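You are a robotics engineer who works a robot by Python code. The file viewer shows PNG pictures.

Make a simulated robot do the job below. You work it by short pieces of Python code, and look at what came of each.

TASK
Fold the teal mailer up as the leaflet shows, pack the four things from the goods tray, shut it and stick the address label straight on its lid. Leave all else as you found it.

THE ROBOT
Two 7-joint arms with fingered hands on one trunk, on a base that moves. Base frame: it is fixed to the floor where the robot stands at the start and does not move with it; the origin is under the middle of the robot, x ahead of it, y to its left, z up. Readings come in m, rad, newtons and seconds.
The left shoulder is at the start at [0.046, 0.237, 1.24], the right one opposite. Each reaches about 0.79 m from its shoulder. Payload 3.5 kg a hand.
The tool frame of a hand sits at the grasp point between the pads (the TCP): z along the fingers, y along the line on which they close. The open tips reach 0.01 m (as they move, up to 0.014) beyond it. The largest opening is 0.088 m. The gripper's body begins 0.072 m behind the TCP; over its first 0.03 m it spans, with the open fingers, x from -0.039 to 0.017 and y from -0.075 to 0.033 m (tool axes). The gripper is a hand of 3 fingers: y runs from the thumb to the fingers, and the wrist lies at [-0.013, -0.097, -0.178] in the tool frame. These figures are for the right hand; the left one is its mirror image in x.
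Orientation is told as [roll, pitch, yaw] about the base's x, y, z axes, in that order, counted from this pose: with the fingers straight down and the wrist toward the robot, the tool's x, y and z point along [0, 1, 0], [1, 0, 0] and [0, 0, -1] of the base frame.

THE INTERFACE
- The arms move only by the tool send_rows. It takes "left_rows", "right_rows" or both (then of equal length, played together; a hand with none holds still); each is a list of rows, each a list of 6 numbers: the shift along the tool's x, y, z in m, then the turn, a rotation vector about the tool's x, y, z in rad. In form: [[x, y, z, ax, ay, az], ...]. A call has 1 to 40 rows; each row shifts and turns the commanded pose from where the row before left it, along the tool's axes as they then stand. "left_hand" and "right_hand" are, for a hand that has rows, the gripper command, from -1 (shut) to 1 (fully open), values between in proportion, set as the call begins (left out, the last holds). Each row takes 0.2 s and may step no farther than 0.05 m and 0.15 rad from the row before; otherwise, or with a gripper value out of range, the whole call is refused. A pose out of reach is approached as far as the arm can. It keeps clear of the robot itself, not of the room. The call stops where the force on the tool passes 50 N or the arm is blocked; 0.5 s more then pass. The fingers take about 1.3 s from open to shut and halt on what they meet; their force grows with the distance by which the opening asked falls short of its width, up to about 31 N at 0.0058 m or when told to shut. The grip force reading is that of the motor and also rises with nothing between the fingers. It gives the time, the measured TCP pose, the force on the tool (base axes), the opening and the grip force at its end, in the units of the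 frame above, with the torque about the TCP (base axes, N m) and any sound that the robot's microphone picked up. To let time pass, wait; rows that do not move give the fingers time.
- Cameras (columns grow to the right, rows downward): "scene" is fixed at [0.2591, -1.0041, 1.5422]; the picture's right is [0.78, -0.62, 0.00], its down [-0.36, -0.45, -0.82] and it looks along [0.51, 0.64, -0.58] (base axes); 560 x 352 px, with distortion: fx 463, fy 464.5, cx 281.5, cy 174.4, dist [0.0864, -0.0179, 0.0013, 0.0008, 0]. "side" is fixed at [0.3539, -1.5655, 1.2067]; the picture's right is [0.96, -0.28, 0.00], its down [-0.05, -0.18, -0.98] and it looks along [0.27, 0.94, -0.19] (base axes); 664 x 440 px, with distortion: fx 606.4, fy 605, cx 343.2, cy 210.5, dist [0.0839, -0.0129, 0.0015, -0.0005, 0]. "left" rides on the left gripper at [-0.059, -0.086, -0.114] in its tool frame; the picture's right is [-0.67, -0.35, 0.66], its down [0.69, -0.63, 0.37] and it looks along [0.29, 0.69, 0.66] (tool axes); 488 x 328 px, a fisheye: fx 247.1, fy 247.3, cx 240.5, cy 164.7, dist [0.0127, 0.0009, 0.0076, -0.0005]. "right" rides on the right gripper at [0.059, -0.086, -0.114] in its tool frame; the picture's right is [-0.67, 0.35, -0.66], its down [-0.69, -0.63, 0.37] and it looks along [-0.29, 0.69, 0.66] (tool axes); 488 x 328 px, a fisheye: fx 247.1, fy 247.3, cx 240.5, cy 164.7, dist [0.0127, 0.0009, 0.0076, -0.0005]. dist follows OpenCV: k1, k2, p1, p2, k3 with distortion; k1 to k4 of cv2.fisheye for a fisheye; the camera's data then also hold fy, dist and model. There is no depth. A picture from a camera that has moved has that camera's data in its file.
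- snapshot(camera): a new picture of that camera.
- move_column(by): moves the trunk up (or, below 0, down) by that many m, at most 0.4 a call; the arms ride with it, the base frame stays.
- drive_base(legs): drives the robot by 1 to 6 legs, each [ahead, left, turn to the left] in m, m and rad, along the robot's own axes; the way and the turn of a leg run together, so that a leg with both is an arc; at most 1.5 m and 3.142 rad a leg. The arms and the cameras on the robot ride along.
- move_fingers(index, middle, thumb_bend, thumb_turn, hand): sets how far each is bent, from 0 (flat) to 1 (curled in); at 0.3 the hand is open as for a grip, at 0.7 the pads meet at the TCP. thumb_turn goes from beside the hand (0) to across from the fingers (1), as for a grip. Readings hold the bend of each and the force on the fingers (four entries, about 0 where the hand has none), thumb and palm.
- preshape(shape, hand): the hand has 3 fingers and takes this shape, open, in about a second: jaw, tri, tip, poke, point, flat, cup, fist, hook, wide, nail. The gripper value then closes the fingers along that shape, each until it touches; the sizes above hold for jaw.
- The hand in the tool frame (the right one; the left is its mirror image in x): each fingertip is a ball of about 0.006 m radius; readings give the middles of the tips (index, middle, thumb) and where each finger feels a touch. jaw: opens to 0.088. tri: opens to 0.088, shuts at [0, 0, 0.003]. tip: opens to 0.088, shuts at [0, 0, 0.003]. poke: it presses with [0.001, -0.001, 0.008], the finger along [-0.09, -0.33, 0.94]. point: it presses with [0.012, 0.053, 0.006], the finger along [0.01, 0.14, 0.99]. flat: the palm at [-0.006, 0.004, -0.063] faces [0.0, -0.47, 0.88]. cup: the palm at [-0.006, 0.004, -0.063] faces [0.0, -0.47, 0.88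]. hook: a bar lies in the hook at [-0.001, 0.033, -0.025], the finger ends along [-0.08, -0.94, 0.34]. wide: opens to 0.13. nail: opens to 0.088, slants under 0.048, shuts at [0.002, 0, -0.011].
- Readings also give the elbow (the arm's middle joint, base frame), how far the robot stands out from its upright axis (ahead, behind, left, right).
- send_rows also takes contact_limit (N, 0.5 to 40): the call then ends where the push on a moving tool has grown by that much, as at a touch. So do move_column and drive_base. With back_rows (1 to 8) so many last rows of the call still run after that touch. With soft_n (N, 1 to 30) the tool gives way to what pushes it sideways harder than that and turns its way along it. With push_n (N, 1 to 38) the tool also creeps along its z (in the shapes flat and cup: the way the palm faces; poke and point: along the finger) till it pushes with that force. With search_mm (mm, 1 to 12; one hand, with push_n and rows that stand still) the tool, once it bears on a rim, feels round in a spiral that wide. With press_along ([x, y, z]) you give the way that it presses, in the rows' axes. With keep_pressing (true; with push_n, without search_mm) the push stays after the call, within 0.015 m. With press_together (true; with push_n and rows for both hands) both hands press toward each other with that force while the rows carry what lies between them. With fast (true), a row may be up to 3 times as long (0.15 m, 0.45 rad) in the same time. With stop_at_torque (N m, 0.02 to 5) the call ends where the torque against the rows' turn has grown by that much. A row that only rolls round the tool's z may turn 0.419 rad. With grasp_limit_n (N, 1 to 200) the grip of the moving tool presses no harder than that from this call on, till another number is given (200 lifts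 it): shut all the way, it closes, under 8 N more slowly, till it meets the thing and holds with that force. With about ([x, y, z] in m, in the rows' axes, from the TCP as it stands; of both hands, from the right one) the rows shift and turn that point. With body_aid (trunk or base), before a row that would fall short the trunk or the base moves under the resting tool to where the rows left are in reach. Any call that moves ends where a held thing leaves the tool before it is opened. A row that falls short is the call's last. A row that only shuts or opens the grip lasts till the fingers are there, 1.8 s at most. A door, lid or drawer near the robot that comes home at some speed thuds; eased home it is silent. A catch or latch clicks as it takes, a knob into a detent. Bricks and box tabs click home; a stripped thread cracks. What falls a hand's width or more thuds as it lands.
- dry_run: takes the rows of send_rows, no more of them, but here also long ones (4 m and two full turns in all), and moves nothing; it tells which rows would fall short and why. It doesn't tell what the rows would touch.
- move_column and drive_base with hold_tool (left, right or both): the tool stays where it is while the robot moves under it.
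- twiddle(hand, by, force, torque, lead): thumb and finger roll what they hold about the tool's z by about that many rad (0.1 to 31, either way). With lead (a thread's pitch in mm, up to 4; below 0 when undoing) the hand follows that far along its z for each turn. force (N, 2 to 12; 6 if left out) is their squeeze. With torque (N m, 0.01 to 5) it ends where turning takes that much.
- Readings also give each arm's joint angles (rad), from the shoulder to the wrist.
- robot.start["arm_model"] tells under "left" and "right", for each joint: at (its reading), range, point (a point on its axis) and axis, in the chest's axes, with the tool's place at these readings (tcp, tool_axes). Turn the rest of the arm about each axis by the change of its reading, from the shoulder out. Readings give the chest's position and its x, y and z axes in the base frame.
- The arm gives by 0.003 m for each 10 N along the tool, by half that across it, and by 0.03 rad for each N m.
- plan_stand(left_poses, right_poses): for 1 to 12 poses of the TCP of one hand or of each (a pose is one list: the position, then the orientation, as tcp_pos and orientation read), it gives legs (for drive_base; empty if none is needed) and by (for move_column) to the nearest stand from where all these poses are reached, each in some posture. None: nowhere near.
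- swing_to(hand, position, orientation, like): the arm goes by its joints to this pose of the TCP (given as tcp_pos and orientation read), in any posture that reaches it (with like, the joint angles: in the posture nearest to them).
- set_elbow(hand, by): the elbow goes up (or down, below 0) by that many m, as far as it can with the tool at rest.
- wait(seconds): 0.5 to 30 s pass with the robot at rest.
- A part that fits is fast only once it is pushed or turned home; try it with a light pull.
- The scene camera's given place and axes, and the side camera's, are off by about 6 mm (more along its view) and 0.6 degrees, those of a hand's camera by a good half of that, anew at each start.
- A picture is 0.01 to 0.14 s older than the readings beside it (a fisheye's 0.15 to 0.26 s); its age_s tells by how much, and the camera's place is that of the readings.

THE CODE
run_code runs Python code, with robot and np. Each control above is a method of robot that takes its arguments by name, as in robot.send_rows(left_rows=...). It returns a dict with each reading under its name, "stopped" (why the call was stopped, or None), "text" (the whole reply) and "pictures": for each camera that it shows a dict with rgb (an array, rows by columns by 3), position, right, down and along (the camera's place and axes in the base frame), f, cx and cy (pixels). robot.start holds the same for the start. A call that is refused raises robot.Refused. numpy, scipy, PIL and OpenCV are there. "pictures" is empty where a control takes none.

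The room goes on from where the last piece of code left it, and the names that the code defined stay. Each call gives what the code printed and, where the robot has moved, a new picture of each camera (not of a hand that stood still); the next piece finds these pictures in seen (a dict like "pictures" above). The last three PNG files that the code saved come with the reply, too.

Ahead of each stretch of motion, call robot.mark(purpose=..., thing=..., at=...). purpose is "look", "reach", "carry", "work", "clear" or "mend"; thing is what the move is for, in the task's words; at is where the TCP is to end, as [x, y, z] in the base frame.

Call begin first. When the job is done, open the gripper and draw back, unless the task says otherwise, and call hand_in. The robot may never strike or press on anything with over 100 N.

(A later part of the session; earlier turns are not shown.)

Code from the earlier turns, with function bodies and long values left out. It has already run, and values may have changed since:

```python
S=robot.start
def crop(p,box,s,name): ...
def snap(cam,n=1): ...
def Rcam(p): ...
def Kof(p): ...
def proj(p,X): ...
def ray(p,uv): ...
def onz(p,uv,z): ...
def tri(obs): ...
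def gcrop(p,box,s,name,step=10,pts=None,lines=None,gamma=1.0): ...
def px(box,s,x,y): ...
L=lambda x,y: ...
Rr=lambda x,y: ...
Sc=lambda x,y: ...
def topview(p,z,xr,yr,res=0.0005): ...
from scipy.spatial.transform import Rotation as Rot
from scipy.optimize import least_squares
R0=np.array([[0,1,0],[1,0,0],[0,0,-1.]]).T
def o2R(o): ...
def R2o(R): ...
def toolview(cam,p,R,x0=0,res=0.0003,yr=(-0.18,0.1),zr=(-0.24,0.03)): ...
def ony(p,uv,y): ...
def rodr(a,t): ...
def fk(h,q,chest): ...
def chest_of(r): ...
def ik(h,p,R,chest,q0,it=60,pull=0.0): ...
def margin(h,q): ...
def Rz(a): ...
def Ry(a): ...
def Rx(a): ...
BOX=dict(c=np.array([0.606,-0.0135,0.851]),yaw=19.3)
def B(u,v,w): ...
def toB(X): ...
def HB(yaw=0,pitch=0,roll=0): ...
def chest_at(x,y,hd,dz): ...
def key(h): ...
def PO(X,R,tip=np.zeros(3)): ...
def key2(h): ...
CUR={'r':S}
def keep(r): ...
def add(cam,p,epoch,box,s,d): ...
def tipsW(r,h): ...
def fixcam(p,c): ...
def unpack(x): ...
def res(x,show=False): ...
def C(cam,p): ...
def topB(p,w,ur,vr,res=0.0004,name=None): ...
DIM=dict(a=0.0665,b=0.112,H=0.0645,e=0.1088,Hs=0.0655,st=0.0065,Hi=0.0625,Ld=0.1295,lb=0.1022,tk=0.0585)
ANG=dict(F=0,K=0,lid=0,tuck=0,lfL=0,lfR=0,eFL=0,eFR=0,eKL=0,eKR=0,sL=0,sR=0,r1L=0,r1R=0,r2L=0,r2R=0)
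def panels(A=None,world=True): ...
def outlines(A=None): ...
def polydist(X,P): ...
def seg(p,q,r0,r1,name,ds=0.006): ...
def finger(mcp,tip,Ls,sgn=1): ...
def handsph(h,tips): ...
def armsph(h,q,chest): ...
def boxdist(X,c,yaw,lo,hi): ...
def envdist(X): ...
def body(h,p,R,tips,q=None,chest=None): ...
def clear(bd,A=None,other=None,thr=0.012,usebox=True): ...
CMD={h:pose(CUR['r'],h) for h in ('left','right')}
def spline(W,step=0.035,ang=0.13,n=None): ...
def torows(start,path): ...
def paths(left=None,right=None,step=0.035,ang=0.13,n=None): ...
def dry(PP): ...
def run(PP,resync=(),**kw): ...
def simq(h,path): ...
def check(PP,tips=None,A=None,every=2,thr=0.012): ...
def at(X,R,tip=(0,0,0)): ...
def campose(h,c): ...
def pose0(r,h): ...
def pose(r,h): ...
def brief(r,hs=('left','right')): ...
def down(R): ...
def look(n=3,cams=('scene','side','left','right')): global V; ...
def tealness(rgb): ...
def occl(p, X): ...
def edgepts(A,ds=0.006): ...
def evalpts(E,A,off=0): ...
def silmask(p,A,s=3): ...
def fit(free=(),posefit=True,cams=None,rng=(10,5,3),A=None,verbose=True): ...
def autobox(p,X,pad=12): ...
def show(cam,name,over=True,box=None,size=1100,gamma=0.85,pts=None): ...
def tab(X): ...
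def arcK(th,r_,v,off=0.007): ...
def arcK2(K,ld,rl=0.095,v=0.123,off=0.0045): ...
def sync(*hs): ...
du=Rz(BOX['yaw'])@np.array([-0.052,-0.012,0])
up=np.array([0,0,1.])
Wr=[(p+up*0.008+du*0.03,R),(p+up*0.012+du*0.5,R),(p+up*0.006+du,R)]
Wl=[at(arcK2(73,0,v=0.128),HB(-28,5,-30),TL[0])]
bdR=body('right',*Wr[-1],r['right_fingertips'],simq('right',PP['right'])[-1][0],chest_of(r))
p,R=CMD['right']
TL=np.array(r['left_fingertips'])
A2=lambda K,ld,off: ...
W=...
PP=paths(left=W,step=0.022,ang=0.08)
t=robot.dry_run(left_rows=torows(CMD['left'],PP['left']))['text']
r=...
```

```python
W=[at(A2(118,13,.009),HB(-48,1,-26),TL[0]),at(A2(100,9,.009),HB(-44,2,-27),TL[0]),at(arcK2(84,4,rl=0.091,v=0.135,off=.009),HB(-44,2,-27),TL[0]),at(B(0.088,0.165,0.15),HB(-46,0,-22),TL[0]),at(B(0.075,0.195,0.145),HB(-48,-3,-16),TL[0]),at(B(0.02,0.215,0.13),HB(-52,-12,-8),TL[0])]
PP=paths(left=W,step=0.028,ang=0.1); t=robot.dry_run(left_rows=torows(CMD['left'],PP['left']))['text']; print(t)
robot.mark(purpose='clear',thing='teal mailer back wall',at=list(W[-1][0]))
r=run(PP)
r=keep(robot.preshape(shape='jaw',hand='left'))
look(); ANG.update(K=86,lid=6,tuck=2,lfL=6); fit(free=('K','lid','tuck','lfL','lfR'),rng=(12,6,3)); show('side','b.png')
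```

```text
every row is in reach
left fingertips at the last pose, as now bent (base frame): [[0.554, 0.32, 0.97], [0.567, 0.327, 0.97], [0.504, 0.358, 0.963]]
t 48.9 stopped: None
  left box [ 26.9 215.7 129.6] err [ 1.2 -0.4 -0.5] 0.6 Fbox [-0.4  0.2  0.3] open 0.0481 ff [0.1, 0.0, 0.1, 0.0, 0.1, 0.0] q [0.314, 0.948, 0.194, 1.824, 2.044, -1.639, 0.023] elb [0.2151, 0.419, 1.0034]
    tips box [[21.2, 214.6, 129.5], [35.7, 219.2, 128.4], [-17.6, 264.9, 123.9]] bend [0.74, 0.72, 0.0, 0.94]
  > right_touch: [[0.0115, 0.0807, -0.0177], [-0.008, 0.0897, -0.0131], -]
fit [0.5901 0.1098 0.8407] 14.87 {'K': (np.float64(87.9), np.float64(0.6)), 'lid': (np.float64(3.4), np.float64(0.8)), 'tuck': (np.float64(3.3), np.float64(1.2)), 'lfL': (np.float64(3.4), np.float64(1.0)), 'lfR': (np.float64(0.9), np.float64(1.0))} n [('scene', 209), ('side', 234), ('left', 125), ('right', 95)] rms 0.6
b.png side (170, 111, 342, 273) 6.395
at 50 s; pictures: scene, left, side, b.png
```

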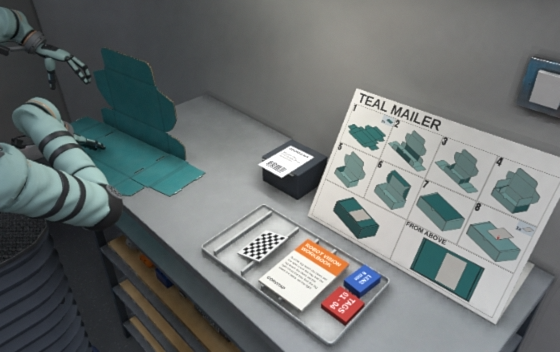

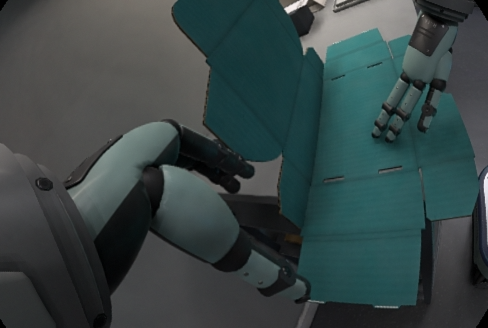

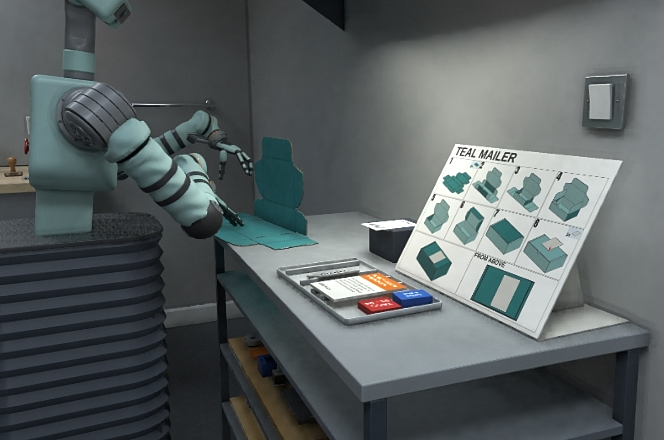

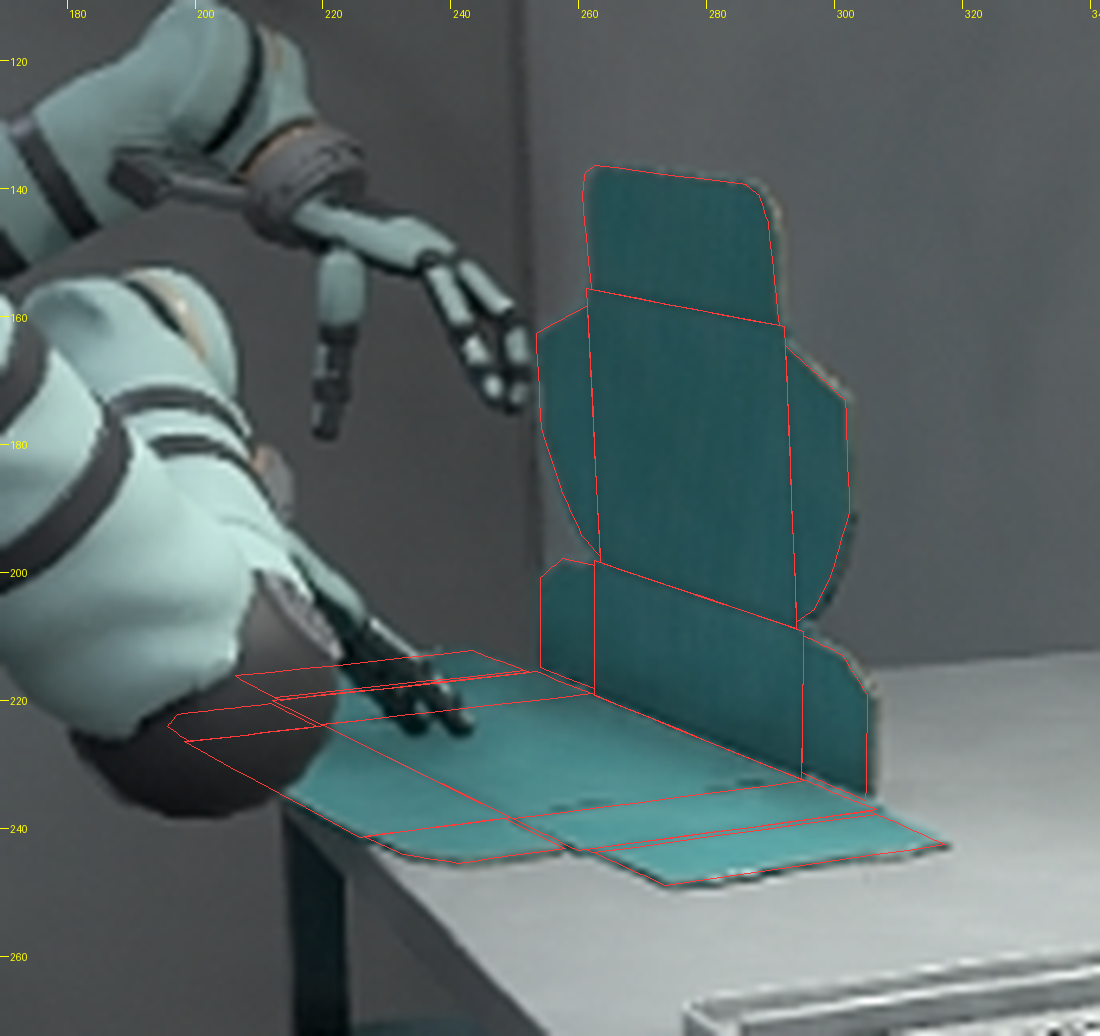

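```python
r=CUR['r']; TR=np.array(r['right_fingertips']); print(TR); ch=chest_of(r); qR=np.array(r['right_joint angles']); qL=np.array(r['left_joint angles'])
TJ={'left':np.array(S['left_fingertips']),'right':np.array(S['right_fingertips'])}
for yaw in (0,15,30):
  for pit in (25,35):
    for rol in (0,-18):
        R=HB(yaw,pit,rol); P_=at(B(0.02,-0.02,0.008),R,TR[1]); q,e=ik('right',*P_,ch,qR,pull=0.1)
        bd=body('right',*P_,TR,q,ch); k=~np.isin(bd[2],['middle3','index3'])
        print(yaw,pit,rol,'m%.2f e%.3f'%(margin('right',q),e),'elbow',fk('right',q,ch)[2][3].round(2),'dz idx',round(((TR[0]-TR[1])@R.T)[2],4),clear((bd[0][k],bd[1][k],bd[2][k]),dict(F=135),thr=0.008))
def arcF(th,r_,v,off=0.008):
    t=np.radians(th); return B(-DIM['a']-r_*np.cos(t)-off*np.sin(t),v,0.001+r_*np.sin(t)-off*np.cos(t))
for yaw in (-40,-55):
  for th,pit in [(0,-55),(30,-45),(60,-35),(90,-25),(135,-15)]:
    R=HB(yaw,pit,0); P_=at(arcF(th,0.052,0.055),R,TJ['left'][1]); q,e=ik('left',*P_,ch,qL,pull=0.1)
    print(yaw,th,'m%.2f e%.3f'%(margin('left',q),e),'elbow',fk('left',q,ch)[2][3].round(2),'wr',fk('left',q,ch)[2][5].round(2),clear(body('left',*P_,TJ['left'],q,ch),dict(F=th),thr=0.008))
```

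```text
[[ 0.0097  0.08   -0.0205]
 [-0.0091  0.089  -0.0166]
 [ 0.034   0.047  -0.039 ]]
0 25 0 m0.33 e0.000 elbow [ 0.44 -0.19  0.97] dz idx 0.0073 thumb2~F:2
0 25 -18 m0.07 e0.000 elbow [ 0.4  -0.14  0.97] dz idx 0.0019 thumb2~F:-6 index1~F:5
0 35 0 m0.36 e0.000 elbow [ 0.47 -0.19  1.01] dz idx 0.0084 
0 35 -18 m0.00 e0.007 elbow [ 0.4  -0.11  1.  ] dz idx 0.0034 thumb2~F:-1
15 25 0 m0.47 e0.000 elbow [ 0.47 -0.22  0.99] dz idx 0.0073 thumb2~F:-5
15 25 -18 m0.30 e0.000 elbow [ 0.46 -0.19  0.99] dz idx 0.0019 thumb2~F:-7 index1~F:1 index2~F:6
15 35 0 m0.45 e0.000 elbow [ 0.49 -0.21  1.02] dz idx 0.0084 thumb2~F:3
15 35 -18 m0.41 e0.000 elbow [ 0.49 -0.18  1.05] dz idx 0.0034 thumb2~F:-7
30 25 0 m0.56 e0.000 elbow [ 0.48 -0.25  1.  ] dz idx 0.0073 thumb2~F:-4
30 25 -18 m0.51 e0.000 elbow [ 0.49 -0.22  1.01] dz idx 0.0019 thumb2~F:-7 index1~F:-2 index2~F:1
30 35 0 m0.51 e0.000 elbow [ 0.5  -0.22  1.03] dz idx 0.0084 thumb2~F:-3
30 35 -18 m0.47 e0.000 elbow [ 0.5  -0.2   1.05] dz idx 0.0034 thumb2~F:-6 index1~F:5 index2~F:7
-40 0 m0.31 e0.000 elbow [0.01 0.11 0.91] wr [0.25 0.23 0.82] middle3~F:-6 index3~F:-4 middle2~F:-3 index2~F:0
-40 30 m0.30 e0.000 elbow [-0.02  0.15  0.92] wr [0.26 0.23 0.88] middle2~F:-6 middle3~F:-6 index3~F:3 index2~F:4
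-40 60 m0.12 e0.000 elbow [-0.    0.18  0.91] wr [0.28 0.24 0.95] middle2~F:-5 middle3~F:-5
-40 90 m0.04 e0.000 elbow [0.05 0.24 0.9 ] wr [0.32 0.24 1.  ] middle2~F:1 middle3~F:1
-40 135 m0.12 e0.000 elbow [0.12 0.31 0.9 ] wr [0.37 0.24 1.02] middle3~F:1
-55 0 m0.41 e0.000 elbow [0.04 0.16 0.89] wr [0.29 0.28 0.82] middle3~F:-6 index3~F:-3 middle2~F:-3 index2~F:0
-55 30 m0.40 e0.000 elbow [0.02 0.18 0.9 ] wr [0.29 0.29 0.88] middle2~F:-5 middle3~F:-5 index2~F:4 index3~F:4
-55 60 m0.23 e0.000 elbow [0.03 0.22 0.9 ] wr [0.31 0.28 0.95] middle2~F:-6 middle3~F:-6
-55 90 m0.17 e0.000 elbow [0.07 0.28 0.9 ] wr [0.35 0.28 1.  ] middle2~F:1 middle3~F:1
-55 135 m0.25 e0.000 elbow [0.14 0.33 0.91] wr [0.4  0.28 1.02] middle3~F:1
at 50 s; pictures: none, as the robot has not moved
```

```python
sync('left','right'); p,R=CMD['right']; Rh=HB(10,33,0); tm=TJ['left'][1]
Wr=[(p+up*0.014+Rz(BOX['yaw'])@np.array([0.004,-0.004,0]),R),at(B(0.0,0.0,0.03),HB(18,24,-5),TR[1]),at(B(0.021,-0.018,0.02),Rh,TR[1]),at(B(0.021,-0.018,0.012),Rh,TR[1])]
Wl=[at(B(-0.08,0.15,0.11),HB(-58,-30),tm),at(B(-0.148,0.09,0.035),HB(-63,-50),tm),at(B(-0.146,0.075,-0.02),HB(-63,-55),tm)]
PP=paths(left=Wl,right=Wr,step=0.03,ang=0.1); check(PP,tips={'left':TJ['left']},every=2); t=robot.dry_run(**{h+'_rows':torows(CMD[h],PP[h]) for h in PP})['text']; print(t)
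WF=[at(B(-0.122,0.062,-0.02),HB(-63,-55),tm),at(arcF(8,.053,.06,.014),HB(-63,-53),tm)]+[at(arcF(th,.052,.06,o),HB(-63,pit),tm) for th,o,pit in [(30,.012,-46),(55,.010,-38),(80,.008,-31),(100,.008,-26),(118,.008,-22),(134,.008,-18)]]
pathF=spline([PP['left'][-1]]+WF,0.012,0.08)
print(robot.dry_run(left_rows=torows(CMD['left'],PP['left']+pathF))['text'])
```

```text
0 left m0.58 e0.000 
0 right m0.39 e0.000 
2 left m0.38 e0.000 
2 right m0.39 e0.000 
4 left m0.26 e0.000 
4 right m0.44 e0.000 
6 left m0.27 e0.000 
6 right m0.52 e0.000 
8 left m0.38 e0.000 
8 right m0.56 e0.000 
10 left m0.52 e0.000 
10 right m0.58 e0.000 
11 left m0.49 e0.000 
11 right m0.59 e0.000 middle3~base:4 middle3~table:6
every row is in reach
left fingertips at the last pose, as now bent (base frame): [[0.417, 0.135, 0.818], [0.428, 0.144, 0.818], [0.382, 0.181, 0.738]]
right fingertips at the last pose, as now bent (base frame): [[0.601, 0.112, 0.852], [0.613, 0.097, 0.844], [0.575, 0.127, 0.887]]
every row is in reach
left fingertips at the last pose, as now bent (base frame): [[0.526, 0.15, 0.884], [0.537, 0.158, 0.883], [0.466, 0.222, 0.855]]
at 50 s; pictures: scene, side
```

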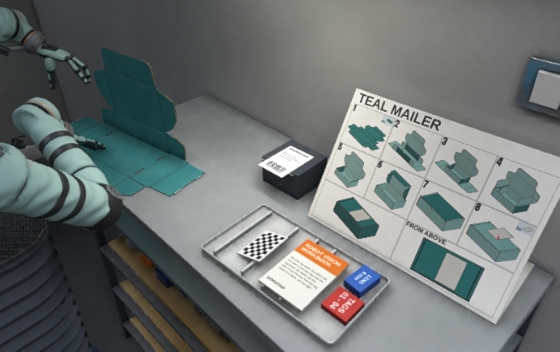

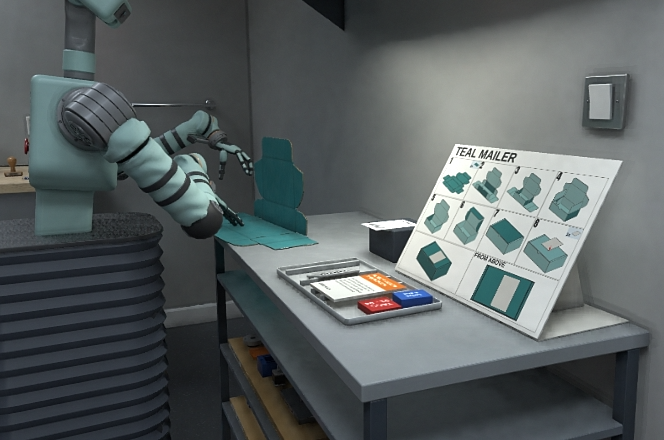

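```python
Wr=[(p+up*0.018+Rz(BOX['yaw'])@np.array([0.003,-0.003,0]),R),at(B(0.0,0.0,0.04),HB(18,24,-5),TR[1]),at(B(0.022,-0.018,0.03),Rh,TR[1]),at(B(0.022,-0.018,0.021),Rh,TR[1])]
PP=paths(left=Wl,right=Wr,step=0.03,ang=0.1)
robot.mark(purpose='reach',thing='teal mailer front wall',at=list(Wl[-1][0]))
r=run(PP,resync=('right',))
p,R=CMD['right']; r=run({'right':[(p,R)]*4},resync=('right',),push_n=18,keep_pressing=True,press_along=down(R))
look(); fit(free=('K','lid'),rng=(6,3)); show('left','a.png',box=(100,0,488,328))
sync('left')
pathF=spline([CMD['left']]+WF,0.012,0.08); n=len(pathF)
check({'left':pathF},tips={'left':TJ['left']},A=lambda s:dict(F=max(0,(s-0.2)/0.8*135)),every=3,thr=0.008)
```

```text
t 53.5 stopped: None
  left box [-168.2   95.9  -58.6] err [ 0.4 -2.7  0.9] 0.3 Fbox [-0.8  0.5  0. ] open 0.0865 ff [0.0, 0.1, 0.1, 0.0, 0.0, 0.0] q [-0.387, 0.204, 0.162, 1.784, 2.417, -1.468, -1.41] elb [0.0266, 0.2093, 0.9024]
    tips box [[-160.0, 68.1, -22.8], [-146.1, 71.8, -19.0], [-182.7, 121.0, -100.8]] bend [0.32, 0.3, 0.33, 0.97]
  right box [-61.2 -21.5  50.7] err [0. 0. 0.] 0.0 Fbox [ 0.  -0.2  0. ] open 0.0 ff [0.0, 0.0, 0.0, 0.1, 0.1, 0.1] q [1.192, 0.066, -0.902, 1.375, 1.731, -2.311, 1.833] elb [0.4977, -0.2033, 1.0353]
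    tips box [[14.8, 1.8, 22.3], [22.0, -16.4, 14.2], [-7.3, 22.6, 56.1]] bend [0.0, 0.0, 0.7, 0.0]
t 54.6 stopped: None
  right box [-62.8 -22.   39.3] err [0. 0. 0.] 0.0 Fbox [-4.6 -0.6 14.4] open 0.0 ff [0.1, 14.1, 0.0, 0.1, 0.1, 0.0] q [1.166, 0.061, -0.909, 1.382, 1.658, -2.272, 1.801] elb [0.4917, -0.2052, 1.0239]
    tips box [[14.0, 1.4, 13.1], [21.4, -16.8, 5.2], [-9.0, 22.0, 46.3]] bend [0.0, 0.0, 0.7, 0.0]
  > right_touch: [-, [-0.0086, 0.0939, -0.0149], -]
fit [0.5906 0.1075 0.8407] 14.84 {'K': (np.float64(89.4), np.float64(0.7)), 'lid': (np.float64(1.3), np.float64(0.9))} n [('scene', 170), ('side', 248), ('left', 12), ('right', 65)] rms 0.58
a.png left (100, 0, 488, 328) 2.835
0 left m0.49 e0.000 middle2~F:0 middle3~F:1 middle1~F:4
0 right middle3~base:-3 middle3~table:-1 index3~base:5 index3~table:7
3 left m0.59 e0.000 middle3~F:-6 index3~F:-2 middle2~F:0 index2~F:3
3 right middle3~base:-3 middle3~table:-1 index3~base:5 index3~table:7
6 left m0.44 e0.000 middle2~F:-8 middle3~F:-8 index2~F:8 index3~F:8 middle1~F:8
6 right middle3~base:-3 middle3~table:-1 index3~base:5 index3~table:7
9 left m0.31 e0.000 middle2~F:2 middle3~F:2
9 right middle3~base:-3 middle3~table:-1 index3~base:5 index3~table:7
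12 left m0.31 e0.000 middle3~F:5
12 right middle3~base:-3 middle3~table:-1 index3~base:5 index3~table:7
14 left m0.36 e0.000 middle3~F:2
14 right middle3~base:-3 middle3~table:-1 thumb2~F:3 index3~base:5 index3~table:7
at 55 s; pictures: scene, right, left, side, a.png
```

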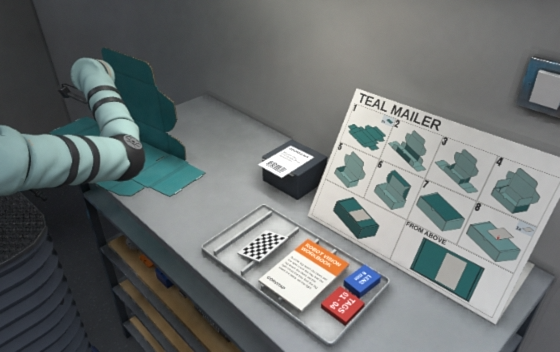

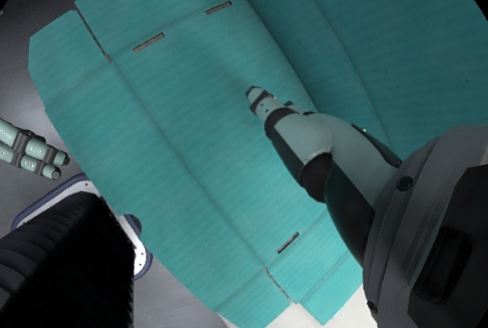

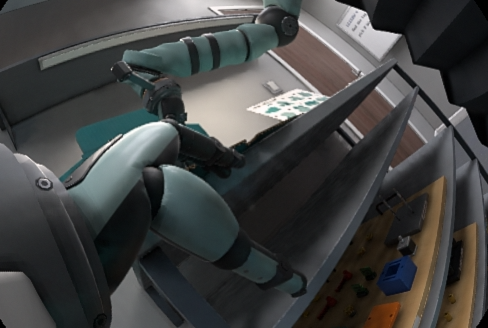

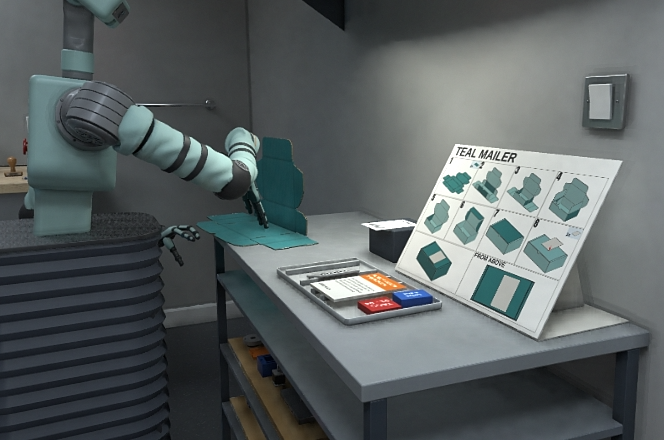

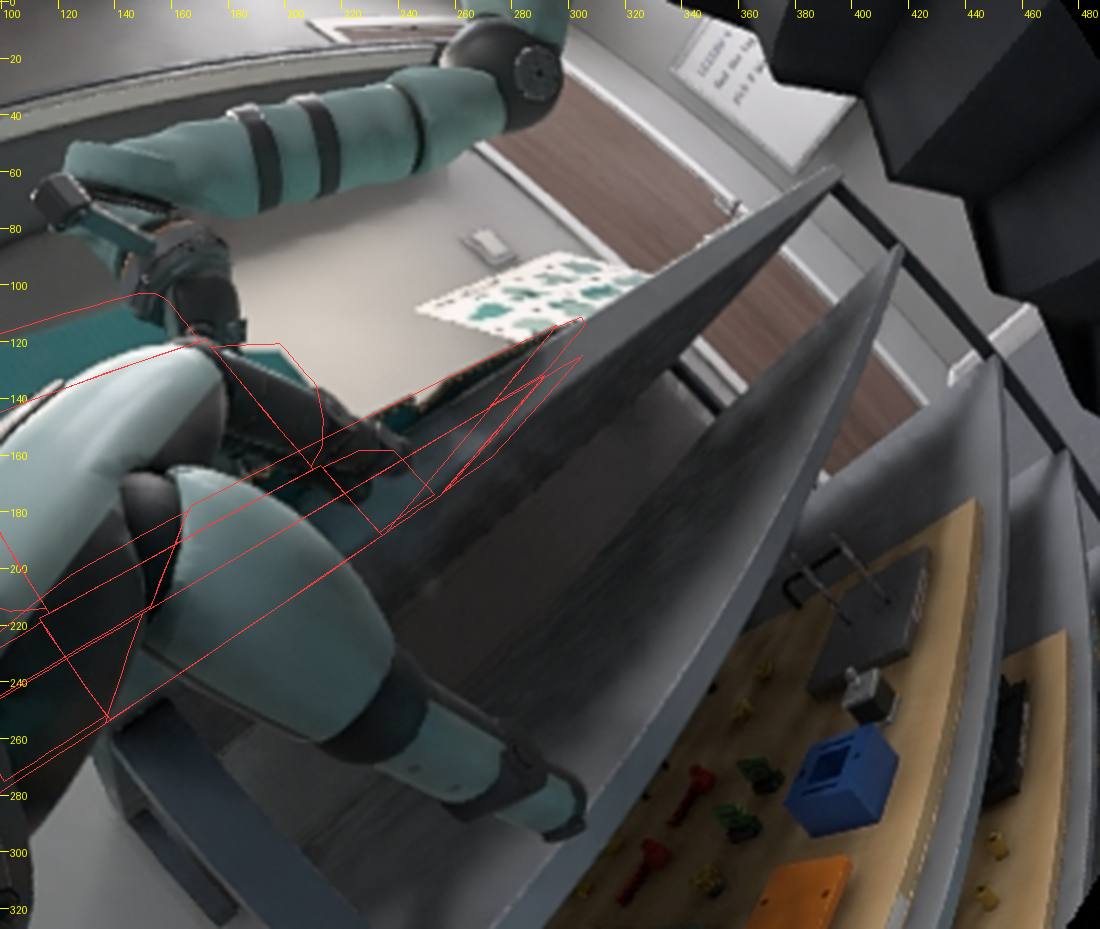

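```python
WF=[at(B(-0.123,0.062,-0.02),HB(-63,-55),tm),at(arcF(8,.053,.06,.014),HB(-63,-53),tm)]+[at(arcF(th,.052,.06,o),HB(-63,pit),tm) for th,o,pit in [(30,.012,-46),(55,.010,-38),(80,.008,-31),(100,.008,-26),(116,.008,-22),(130,.008,-18)]]
pathF=spline([CMD['left']]+WF,0.011,0.08)
robot.mark(purpose='work',thing='teal mailer front wall',at=list(WF[-1][0]))
r=run({'left':pathF}); print(r['right_force'],r['right_finger forces'])
look(); ANG.update(F=128); fit(free=('F','K','lid'),rng=(10,6,3)); show('right','a.png',box=(0,0,400,328)); show('side','b.png')
```

```text
t 58.3 stopped: None
  left box [-70.4 100.5  35.6] err [-0.6  1.4  2.3] 0.6 Fbox [-3.2 -2.   2.5] open 0.0869 ff [0.0, 3.7, 0.1, 0.1, 0.0, 0.0] q [0.003, 0.71, -0.005, 2.196, 1.637, -1.293, -0.241] elb [0.1379, 0.3642, 0.9376]
    tips box [[-54.3, 57.6, 47.5], [-39.7, 58.9, 49.0], [-93.5, 143.2, 19.2]] bend [0.32, 0.28, 0.29, 0.97]
  > left_touch: [-, [0.0117, 0.0557, 0.0095], -]
  > right_touch: [-, [-0.0077, 0.0976, -0.0203], -]
[5.5, 2.5, 19.0] [0.0, 18.6, 0.0, 0.0, 0.1, 0.1]
fit [0.6009 0.1147 0.8407] 10.44 {'F': (np.float64(123.5), np.float64(1.7)), 'K': (np.float64(85.9), np.float64(0.6)), 'lid': (np.float64(3.2), np.float64(0.8))} n [('scene', 157), ('side', 317), ('left', 110), ('right', 73)] rms 0.56
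a.png right (0, 0, 400, 328) 2.75
b.png side (190, 111, 340, 273) 6.79
at 58 s; pictures: scene, right, left, side, a.png, b.png
```

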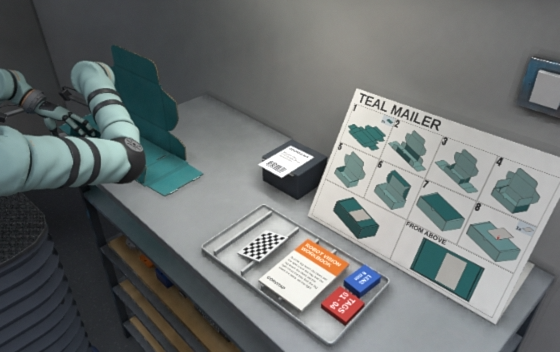

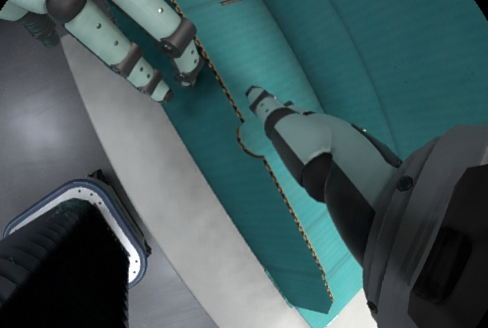

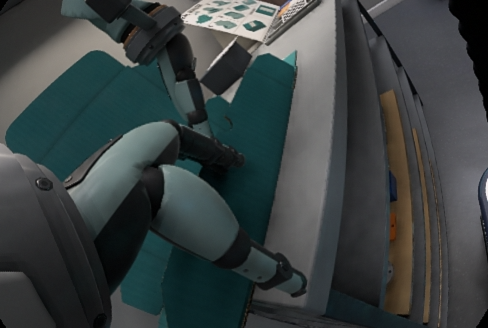

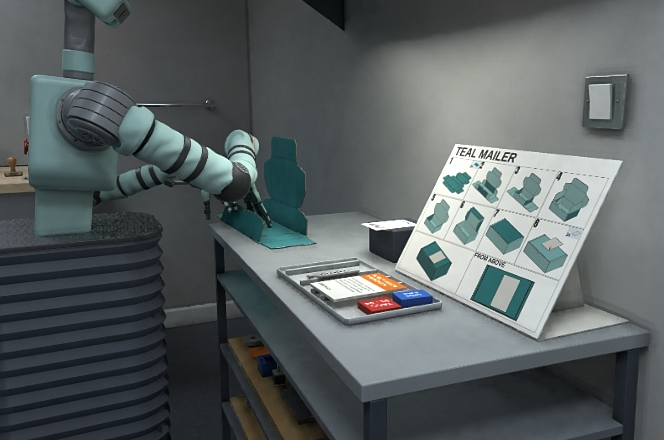

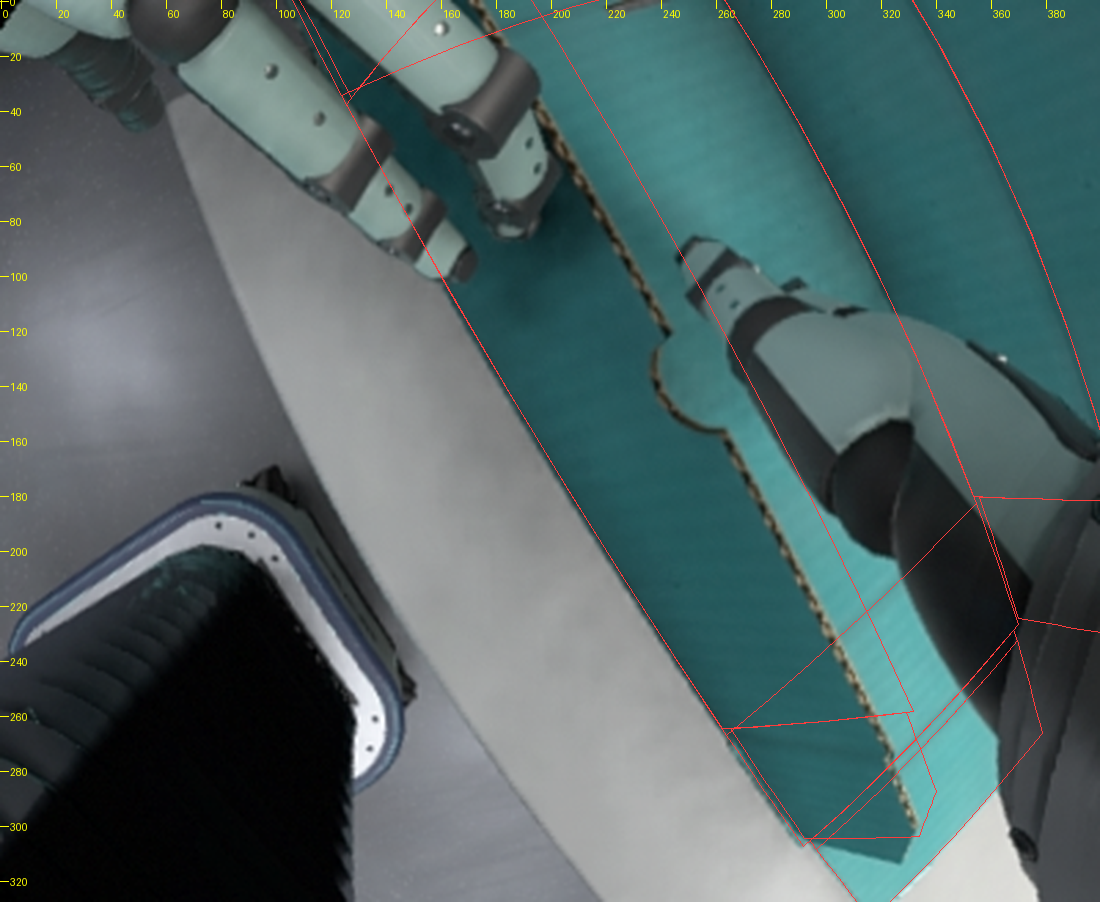

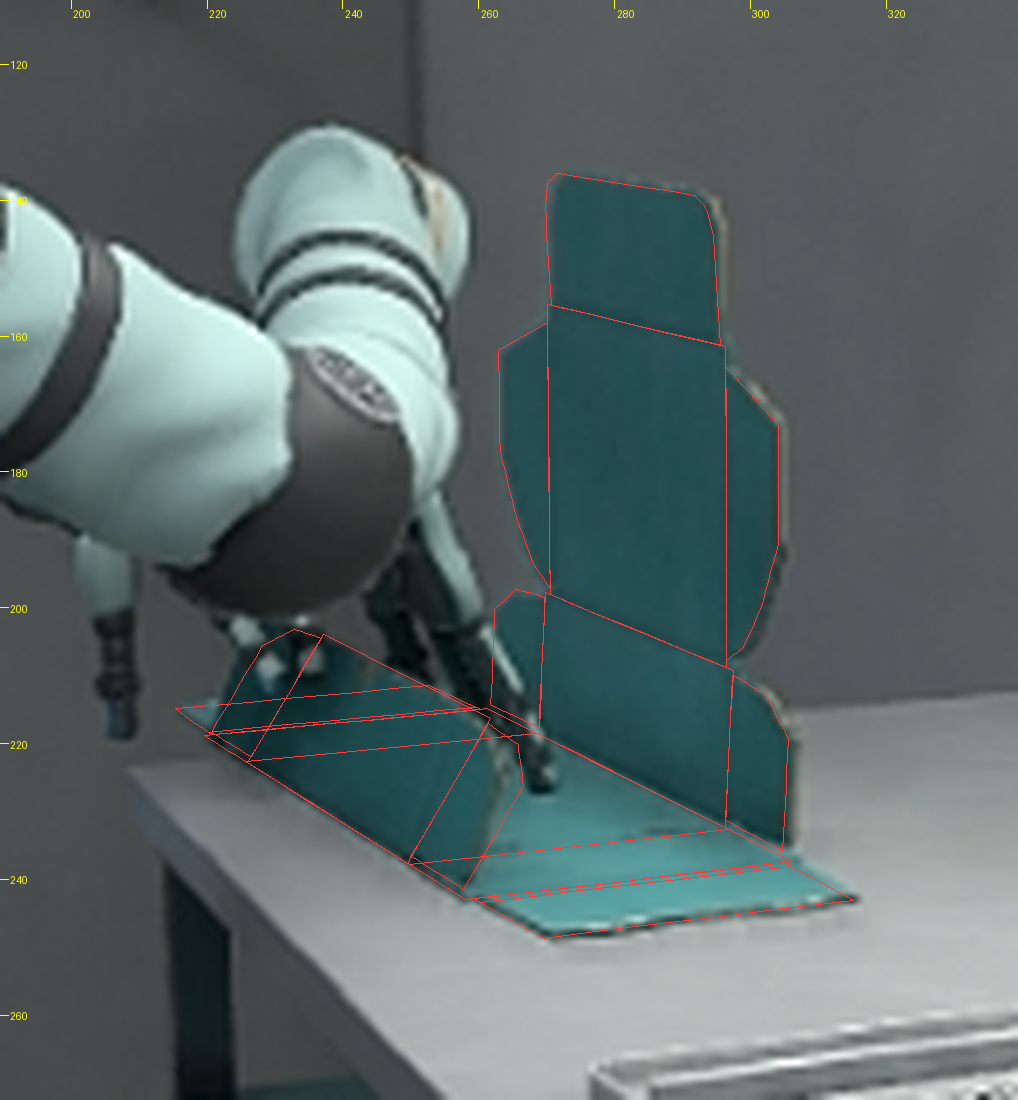

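```python
def edgefit(items,free,posefit=False):
    # items: (cam, panel, edge index, list of pixels lying on that edge)
    A=dict(ANG); c0,y0=BOX['c'].copy(),BOX['yaw']
    def f(x):
        for i,k in enumerate(free): A[k]=ANG[k]+x[i]
        if posefit: BOX['c']=c0+np.r_[x[-3:-1]*1e-3,0]; BOX['yaw']=y0+x[-1]*.3
        PN=panels(A); out=[]
        for cam,k,i,uvs in items:
            p,q=PN[k][i],PN[k][(i+1)%len(PN[k])]; o=V[cam]['position']; n=np.cross(p-o,q-o); n/=np.linalg.norm(n); out+=list(ray(V[cam],uvs)@n*V[cam]['f'])
        return np.r_[out,x*0.01]
    s_=least_squares(f,np.zeros(len(free)+3*posefit)); e=f(s_.x); ANG.update(A); print({k:round(A[k],1) for k in free},e[:-len(s_.x)].round(1))
edgefit([('right','F',1,[px((0,0),2.75,*a) for a in [(560,143),(660,315),(740,462),(820,620)]])],['F'])
sync('left','right'); brief(CUR['r'])
print(tab(panels()['base']))
```

```text
{'F': np.float64(108.5)} [-0.   0.5  0.3 -0.9]
t 58.3 stopped: None
  left box [-89.3  89.6  35.6] err [0. 0. 0.] 0.0 Fbox [-3.1 -2.3  2.5] open 0.0869 ff [0.0, 3.7, 0.1, 0.1, 0.0, 0.0] q [0.003, 0.71, -0.005, 2.196, 1.637, -1.293, -0.241] elb [0.1379, 0.3642, 0.9376]
    tips box [[-69.9, 48.0, 47.5], [-55.4, 50.5, 49.0], [-115.6, 130.4, 19.2]] bend [0.32, 0.28, 0.29, 0.97]
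  right box [-68.8 -29.8  34.8] err [0. 0. 0.] 0.0 Fbox [ 5.9  1.5 19. ] open 0.0 ff [0.0, 18.6, 0.0, 0.0, 0.1, 0.1] q [1.148, 0.063, -0.913, 1.395, 1.599, -2.243, 1.775] elb [0.4916, -0.2113, 1.0214]
    tips box [[6.7, -0.1, 11.0], [21.2, -15.2, 5.1], [-19.0, 18.4, 43.6]] bend [0.0, 0.0, 0.7, 0.0]
  > left_touch: [-, [0.0117, 0.0557, 0.0095], -]
  > right_touch: [-, [-0.0077, 0.0976, -0.0203], -]
[[ 0.0636 -0.247   0.001 ]
 [ 0.1961 -0.236   0.001 ]
 [ 0.1776 -0.0128  0.001 ]
 [ 0.045  -0.0238  0.001 ]]
at 58 s; pictures: none, as the robot has not moved
```

```python
r=CUR['r']; TRn=np.array(r['right_fingertips']); print(TRn); p,R=CMD['right']; tipW=p+R@TRn[1]; qR=np.array(r['right_joint angles']); ch=chest_of(r)
print(Rot.from_matrix(Rz(-BOX['yaw'])@R@R0.T).as_euler('xyz',degrees=True))
for yaw,pit,rol in [(14,33,0),(14,42,0),(5,42,0),(5,42,8),(5,46,8),(0,40,8)]:
    R2=HB(yaw,pit,rol); P_=at(tipW,R2,(TRn[1]+TR[1])/2); q,e=ik('right',*P_,ch,qR,pull=0.1)
    bd=body('right',*P_,(TRn+TR)/2,q,ch); k=~np.isin(bd[2],['middle3'])
    print(yaw,pit,rol,'m%.2f e%.3f'%(margin('right',q),e),clear((bd[0][k],bd[1][k],bd[2][k]),dict(F=134),thr=0.02))
```

```text
[[ 0.01    0.0812 -0.0212]
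 [-0.0082  0.0931 -0.0212]
 [ 0.034   0.047  -0.039 ]]
[-0.76993486 30.97245017 14.20938382]
14 33 0 m0.53 e0.000 thumb2~F:-1 index3~base:4 index3~table:6 middle2~base:12 index1~F:14 middle2~table:14 index2~F:17 middle1~F:19
14 42 0 m0.47 e0.000 index3~base:6 thumb2~F:7 index3~table:8 middle2~base:12 middle2~table:14
5 42 0 m0.45 e0.000 index3~base:6 index3~table:8 middle2~base:12 thumb2~F:12 middle2~table:14
5 42 8 m0.50 e0.000 index3~base:7 index3~table:9 middle2~base:12 middle2~table:14 thumb2~F:17
5 46 8 m0.47 e0.000 index3~base:8 index3~table:10 middle2~base:12 middle2~table:14
0 40 8 m0.50 e0.000 index3~base:7 index3~table:9 middle2~base:12 middle2~table:14 thumb2~F:18
at 58 s; pictures: none, as the robot has not moved
```

```python
P_=at(tipW,HB(8,42,3),(TRn[1]+TR[1])/2)
robot.mark(purpose='work',thing='teal mailer front wall',at=list(P_[0]))
PP=paths(right=[P_],n=5)
r=run(PP,resync=('right',),push_n=17,keep_pressing=True,press_along=down(HB(11,37,1)))
look(); fit(free=(),rng=(6,3)); print(r['left_finger forces'])
sync('left'); TLn=np.array(r['left_fingertips']); print(toB(CMD['left'][0]+CMD['left'][1]@TLn[1]))
```

```text
t 59.8 stopped: None
  right box [-55.7 -15.3  53.7] err [0. 0. 0.] 0.0 Fbox [ 8.2  1.6 26.9] open 0.0 ff [0.0, 26.8, 0.1, 0.1, 0.0, 0.0] q [1.251, 0.009, -0.85, 1.155, 1.768, -2.257, 1.826] elb [0.4939, -0.1836, 1.0484]
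    tips box [[18.2, 4.3, 17.6], [21.3, -13.5, 7.6], [1.1, 25.4, 54.0]] bend [0.0, 0.0, 0.7, 0.0]
  > left_touch: [-, [0.013, 0.051, 0.0101], -]
  > right_touch: [-, [-0.0112, 0.0951, -0.0156], -]
fit [0.6011 0.1161 0.8407] 10.53 {} n [('scene', 173), ('side', 319), ('left', 120), ('right', 100)] rms 0.63
[0.0, 3.9, 0.1, 0.1, 0.0, 0.1]
[-0.05613819  0.05321971  0.04948702]
at 60 s; pictures: scene, right, side
```

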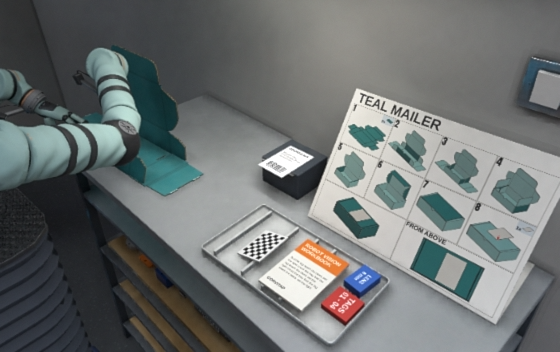

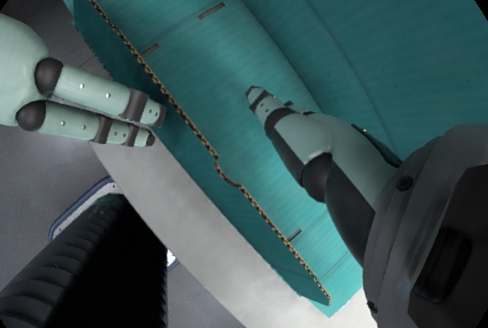

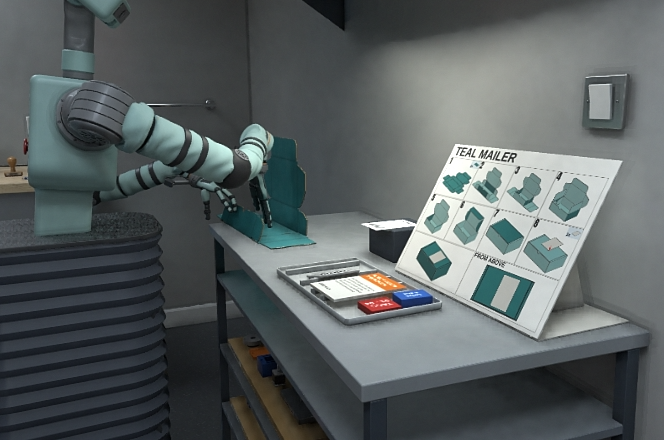

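```python
WF=[at(arcF(th,.051,v,.0075),HB(-59,pit),TLn[1]) for th,v,pit in [(122,.044,-15),(135,.037,-12)]]
PP=paths(left=WF,step=0.006); check(PP,A=lambda s:dict(F=110+25*s),every=5,thr=0.008)
robot.mark(purpose='work',thing='teal mailer front wall',at=list(WF[-1][0]))
r=run(PP); print(r['right_force'],r['right_finger forces'])
look(); ANG.update(F=131); fit(free=(),rng=(6,3)); show('right','a.png',box=(0,0,400,328))
```

```text
0 left m0.34 e0.000 middle3~F:-4 middle2~F:-1
0 right middle3~base:0 middle3~table:2
4 left m0.37 e0.000 middle3~F:0
4 right middle3~base:0 middle3~table:2
t 61.3 stopped: None
  left box [-71.3  72.7  33.7] err [-2.  -0.8 -1.1] 0.4 Fbox [-5.7  1.9  2.4] open 0.0868 ff [0.0, 5.6, 0.0, 0.1, 0.0, 0.0] q [0.152, 0.742, -0.122, 2.162, 1.552, -1.372, -0.056] elb [0.1788, 0.3711, 0.9442]
    tips box [[-52.4, 29.5, 40.8], [-38.2, 34.1, 41.3], [-96.4, 114.3, 21.6]] bend [0.31, 0.3, 0.3, 0.97]
  > left_touch: [-, [0.0122, 0.0538, 0.0093], -]
  > right_touch: [-, [-0.0113, 0.0826, -0.0026], -]
[4.2, 0.9, 19.3] [0.0, 19.6, 0.0, 0.0, 0.0, 0.0]
fit [0.6006 0.1152 0.8407] 10.32 {} n [('scene', 173), ('side', 305), ('left', 123), ('right', 69)] rms 0.59
a.png right (0, 0, 400, 328) 2.75
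at 61 s; pictures: scene, right, left, side, a.png
```

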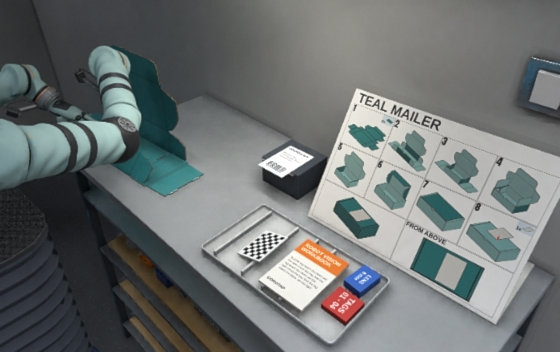

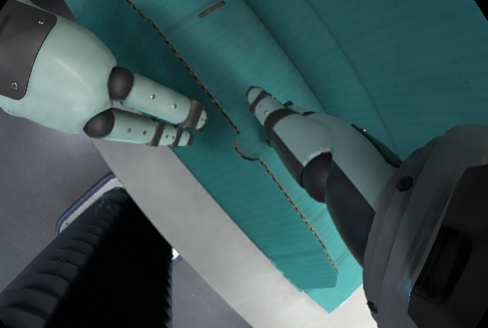

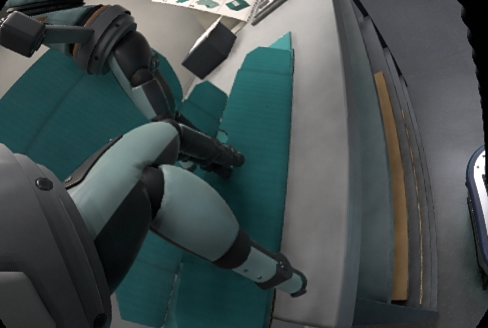

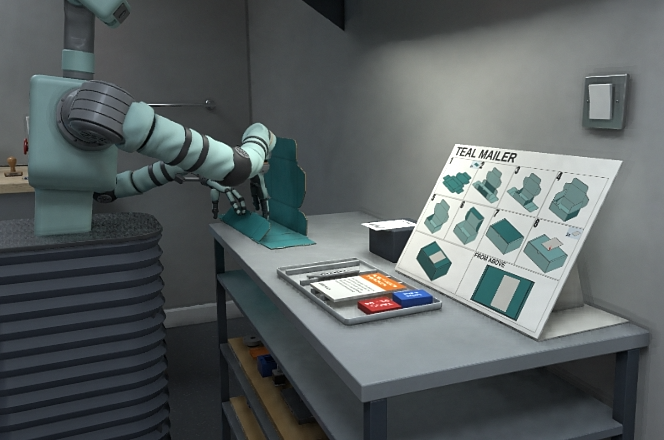

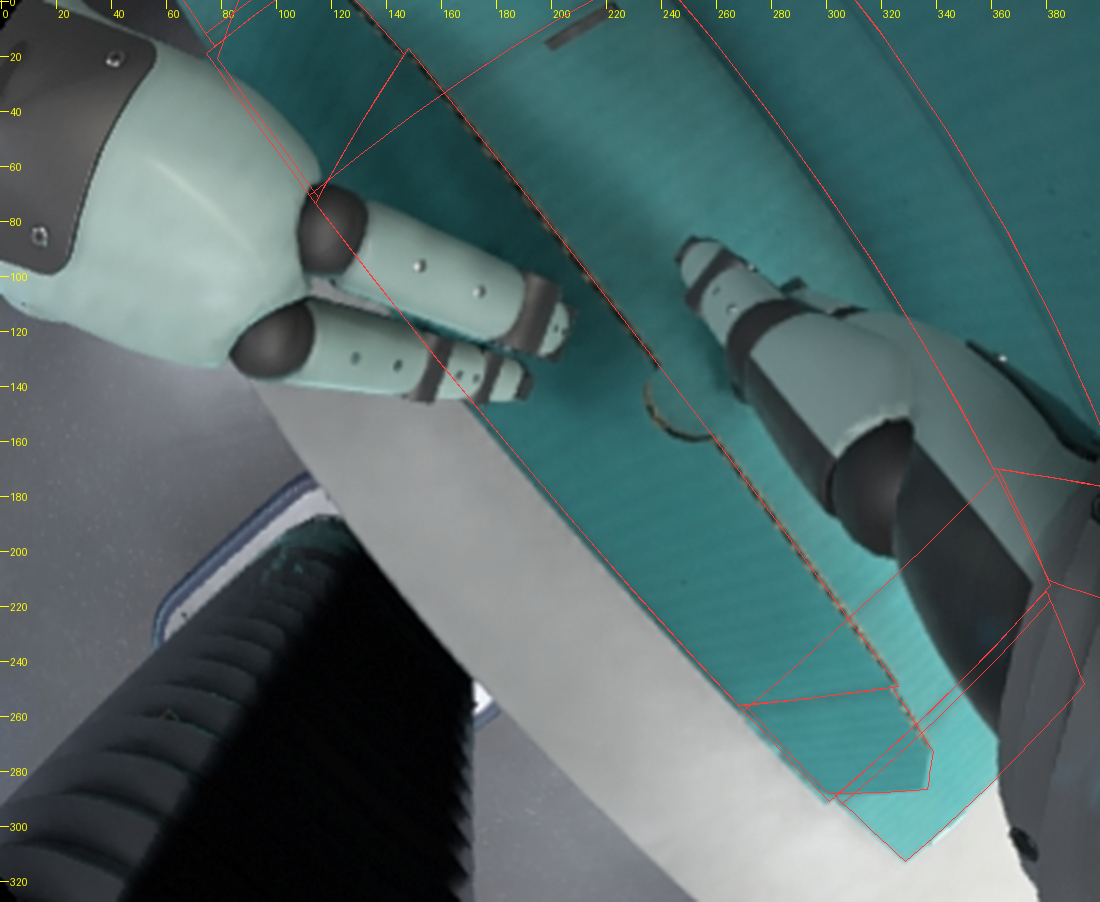

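```python
r=CUR['r']; sync('right','left'); r.pop('_pright',None); brief(r,('right',)); print(r['right_fingertips'])
def touchpose(h,R,tips,panel,A,X,nrm,tipi,gap=0.0,parts=None):
    # hand with orientation R, fingertip tipi near X, shifted along nrm till it just touches the panel
    P=panels(A)[panel]; Sx,Sr,Sn=handsph(h,tips); k=np.array([n[:5] in (parts or ('index','middl')) for n in Sn]); Sx,Sr=Sx[k]@R.T,Sr[k]; p0=X-R@tips[tipi]
    for d in np.arange(0.05,-0.02,-0.0005):
        if (polydist(Sx+p0+nrm*d,P)-Sr-0.0013).min()<=gap: break
    return (p0+nrm*d,R)
def earpose(h,wall,s,phi,R,tips,tipi,r_=0.046,w=0.033,A=None,gap=0.0):
    g=-1 if wall=='F' else 1; f=np.radians(phi); dr=np.array([-g*np.sin(f),s*np.cos(f),0]); nr=np.array([g*np.cos(f),s*np.sin(f),0])
    key='e'+wall+('L' if s>0 else 'R'); X=np.array([g*DIM['a'],s*DIM['e'],w])+r_*dr
    return touchpose(h,R,tips,key,{**(A or {}),wall:90,key:phi},B(*X),Rz(BOX['yaw'])@nr,tipi,gap)
TLn=np.array(r['left_fingertips'])
Wrel=[at(arcF(112,.051,.045,.008),HB(-59,-13),TLn[1]),at(arcF(88,.048,.07,.011),HB(-59,-13),TLn[1]),at(B(-0.088,0.12,0.038),HB(-59,-13),TLn[1]),at(B(-0.084,0.152,0.034),HB(-60,-12),TLn[1])]
WE=[earpose('left','F',1,ph,HB(yw,-10),TLn,i,r_) for ph,yw,i,r_ in [(10,-62,1,.046),(35,-66,1,.047),(60,-72,1,.048),(85,-80,1,.050),(108,-86,1,.051),(128,-90,1,.052)]]
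for w_ in WE: print((toB(w_[0]+TLn@w_[1].T)*1000).round(0).tolist())
p1=spline([CMD['left']]+Wrel,0.016,0.08); p2=spline([Wrel[-1]]+WE,0.012,0.08)
check({'left':p1},A=lambda s:dict(F=max(86,131-130*s)),every=2,thr=0.006)
check({'left':p2},A=lambda s:dict(F=90,eFL=128*s),every=2,thr=0.006)
print(robot.dry_run(left_rows=torows(CMD['left'],p1+p2))['text'])
```

```text
t 61.3 stopped: None
  right box [-57.6 -17.9  56.3] err [0. 0. 0.] 0.0 Fbox [ 4.3  0.1 19.3] open 0.0 ff [0.0, 19.6, 0.0, 0.0, 0.0, 0.0] q [1.269, 0.007, -0.845, 1.124, 1.822, -2.278, 1.838] elb [0.4984, -0.1843, 1.0517]
    tips box [[14.9, 1.0, 17.2], [3.4, -19.9, 8.1], [-0.5, 22.4, 54.2]] bend [0.0, 0.1, 0.7, 0.05]
  > left_touch: [-, [0.0122, 0.0538, 0.0093], -]
  > right_touch: [-, [-0.0113, 0.0826, -0.0026], -]
[[0.01, 0.0812, -0.0212], [-0.0098, 0.0769, -0.0057], [0.034, 0.047, -0.039]]
[[-83.0, 152.0, 33.0], [-69.0, 156.0, 33.0], [-123.0, 240.0, 17.0]]
[[-63.0, 151.0, 33.0], [-49.0, 154.0, 33.0], [-97.0, 241.0, 17.0]]
[[-45.0, 141.0, 33.0], [-30.0, 142.0, 33.0], [-70.0, 234.0, 17.0]]
[[-33.0, 125.0, 33.0], [-18.0, 124.0, 33.0], [-44.0, 220.0, 17.0]]
[[-29.0, 106.0, 33.0], [-15.0, 104.0, 33.0], [-30.0, 202.0, 17.0]]
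[[-31.0, 92.0, 33.0], [-16.0, 89.0, 33.0], [-25.0, 188.0, 17.0]]
0 left m0.32 e0.000 
0 right middle3~base:0 middle3~table:2
2 left m0.27 e0.000 
2 right middle3~base:0 middle3~table:2
4 left m0.28 e0.000 middle2~F:5 middle3~F:5
4 right middle3~base:0 middle3~table:2
6 left m0.35 e0.000 
6 right middle3~base:0 middle3~table:2
8 left m0.43 e0.000 middle2~eFL:4 middle3~eFL:4
8 right middle3~base:0 middle3~table:2
0 left m0.48 e0.000 middle2~eFL:-2 middle3~eFL:-2
0 right middle3~base:0 middle3~table:2
2 left m0.58 e0.000 middle2~eFL:-2 middle3~eFL:-2
2 right middle3~base:0 middle3~table:2
4 left m0.68 e0.000 middle2~eFL:0 middle3~eFL:0
4 right middle3~base:0 middle3~table:2
6 left m0.72 e0.000 middle2~eFL:2 middle3~eFL:2
6 right middle3~base:0 middle3~table:2
8 left m0.67 e0.000 middle2~eFL:4 middle3~eFL:4 index2~eFL:5 index3~eFL:5
8 right middle3~base:0 middle3~table:2
10 left m0.63 e0.000 index2~eFL:0 index3~eFL:0 middle2~eFL:5 middle3~eFL:5
10 right middle3~base:0 middle3~table:2
every row is in reach
left fingertips at the last pose, as now bent (base frame): [[0.555, 0.201, 0.871], [0.569, 0.202, 0.871], [0.541, 0.298, 0.857]]
at 61 s; pictures: scene, side
```

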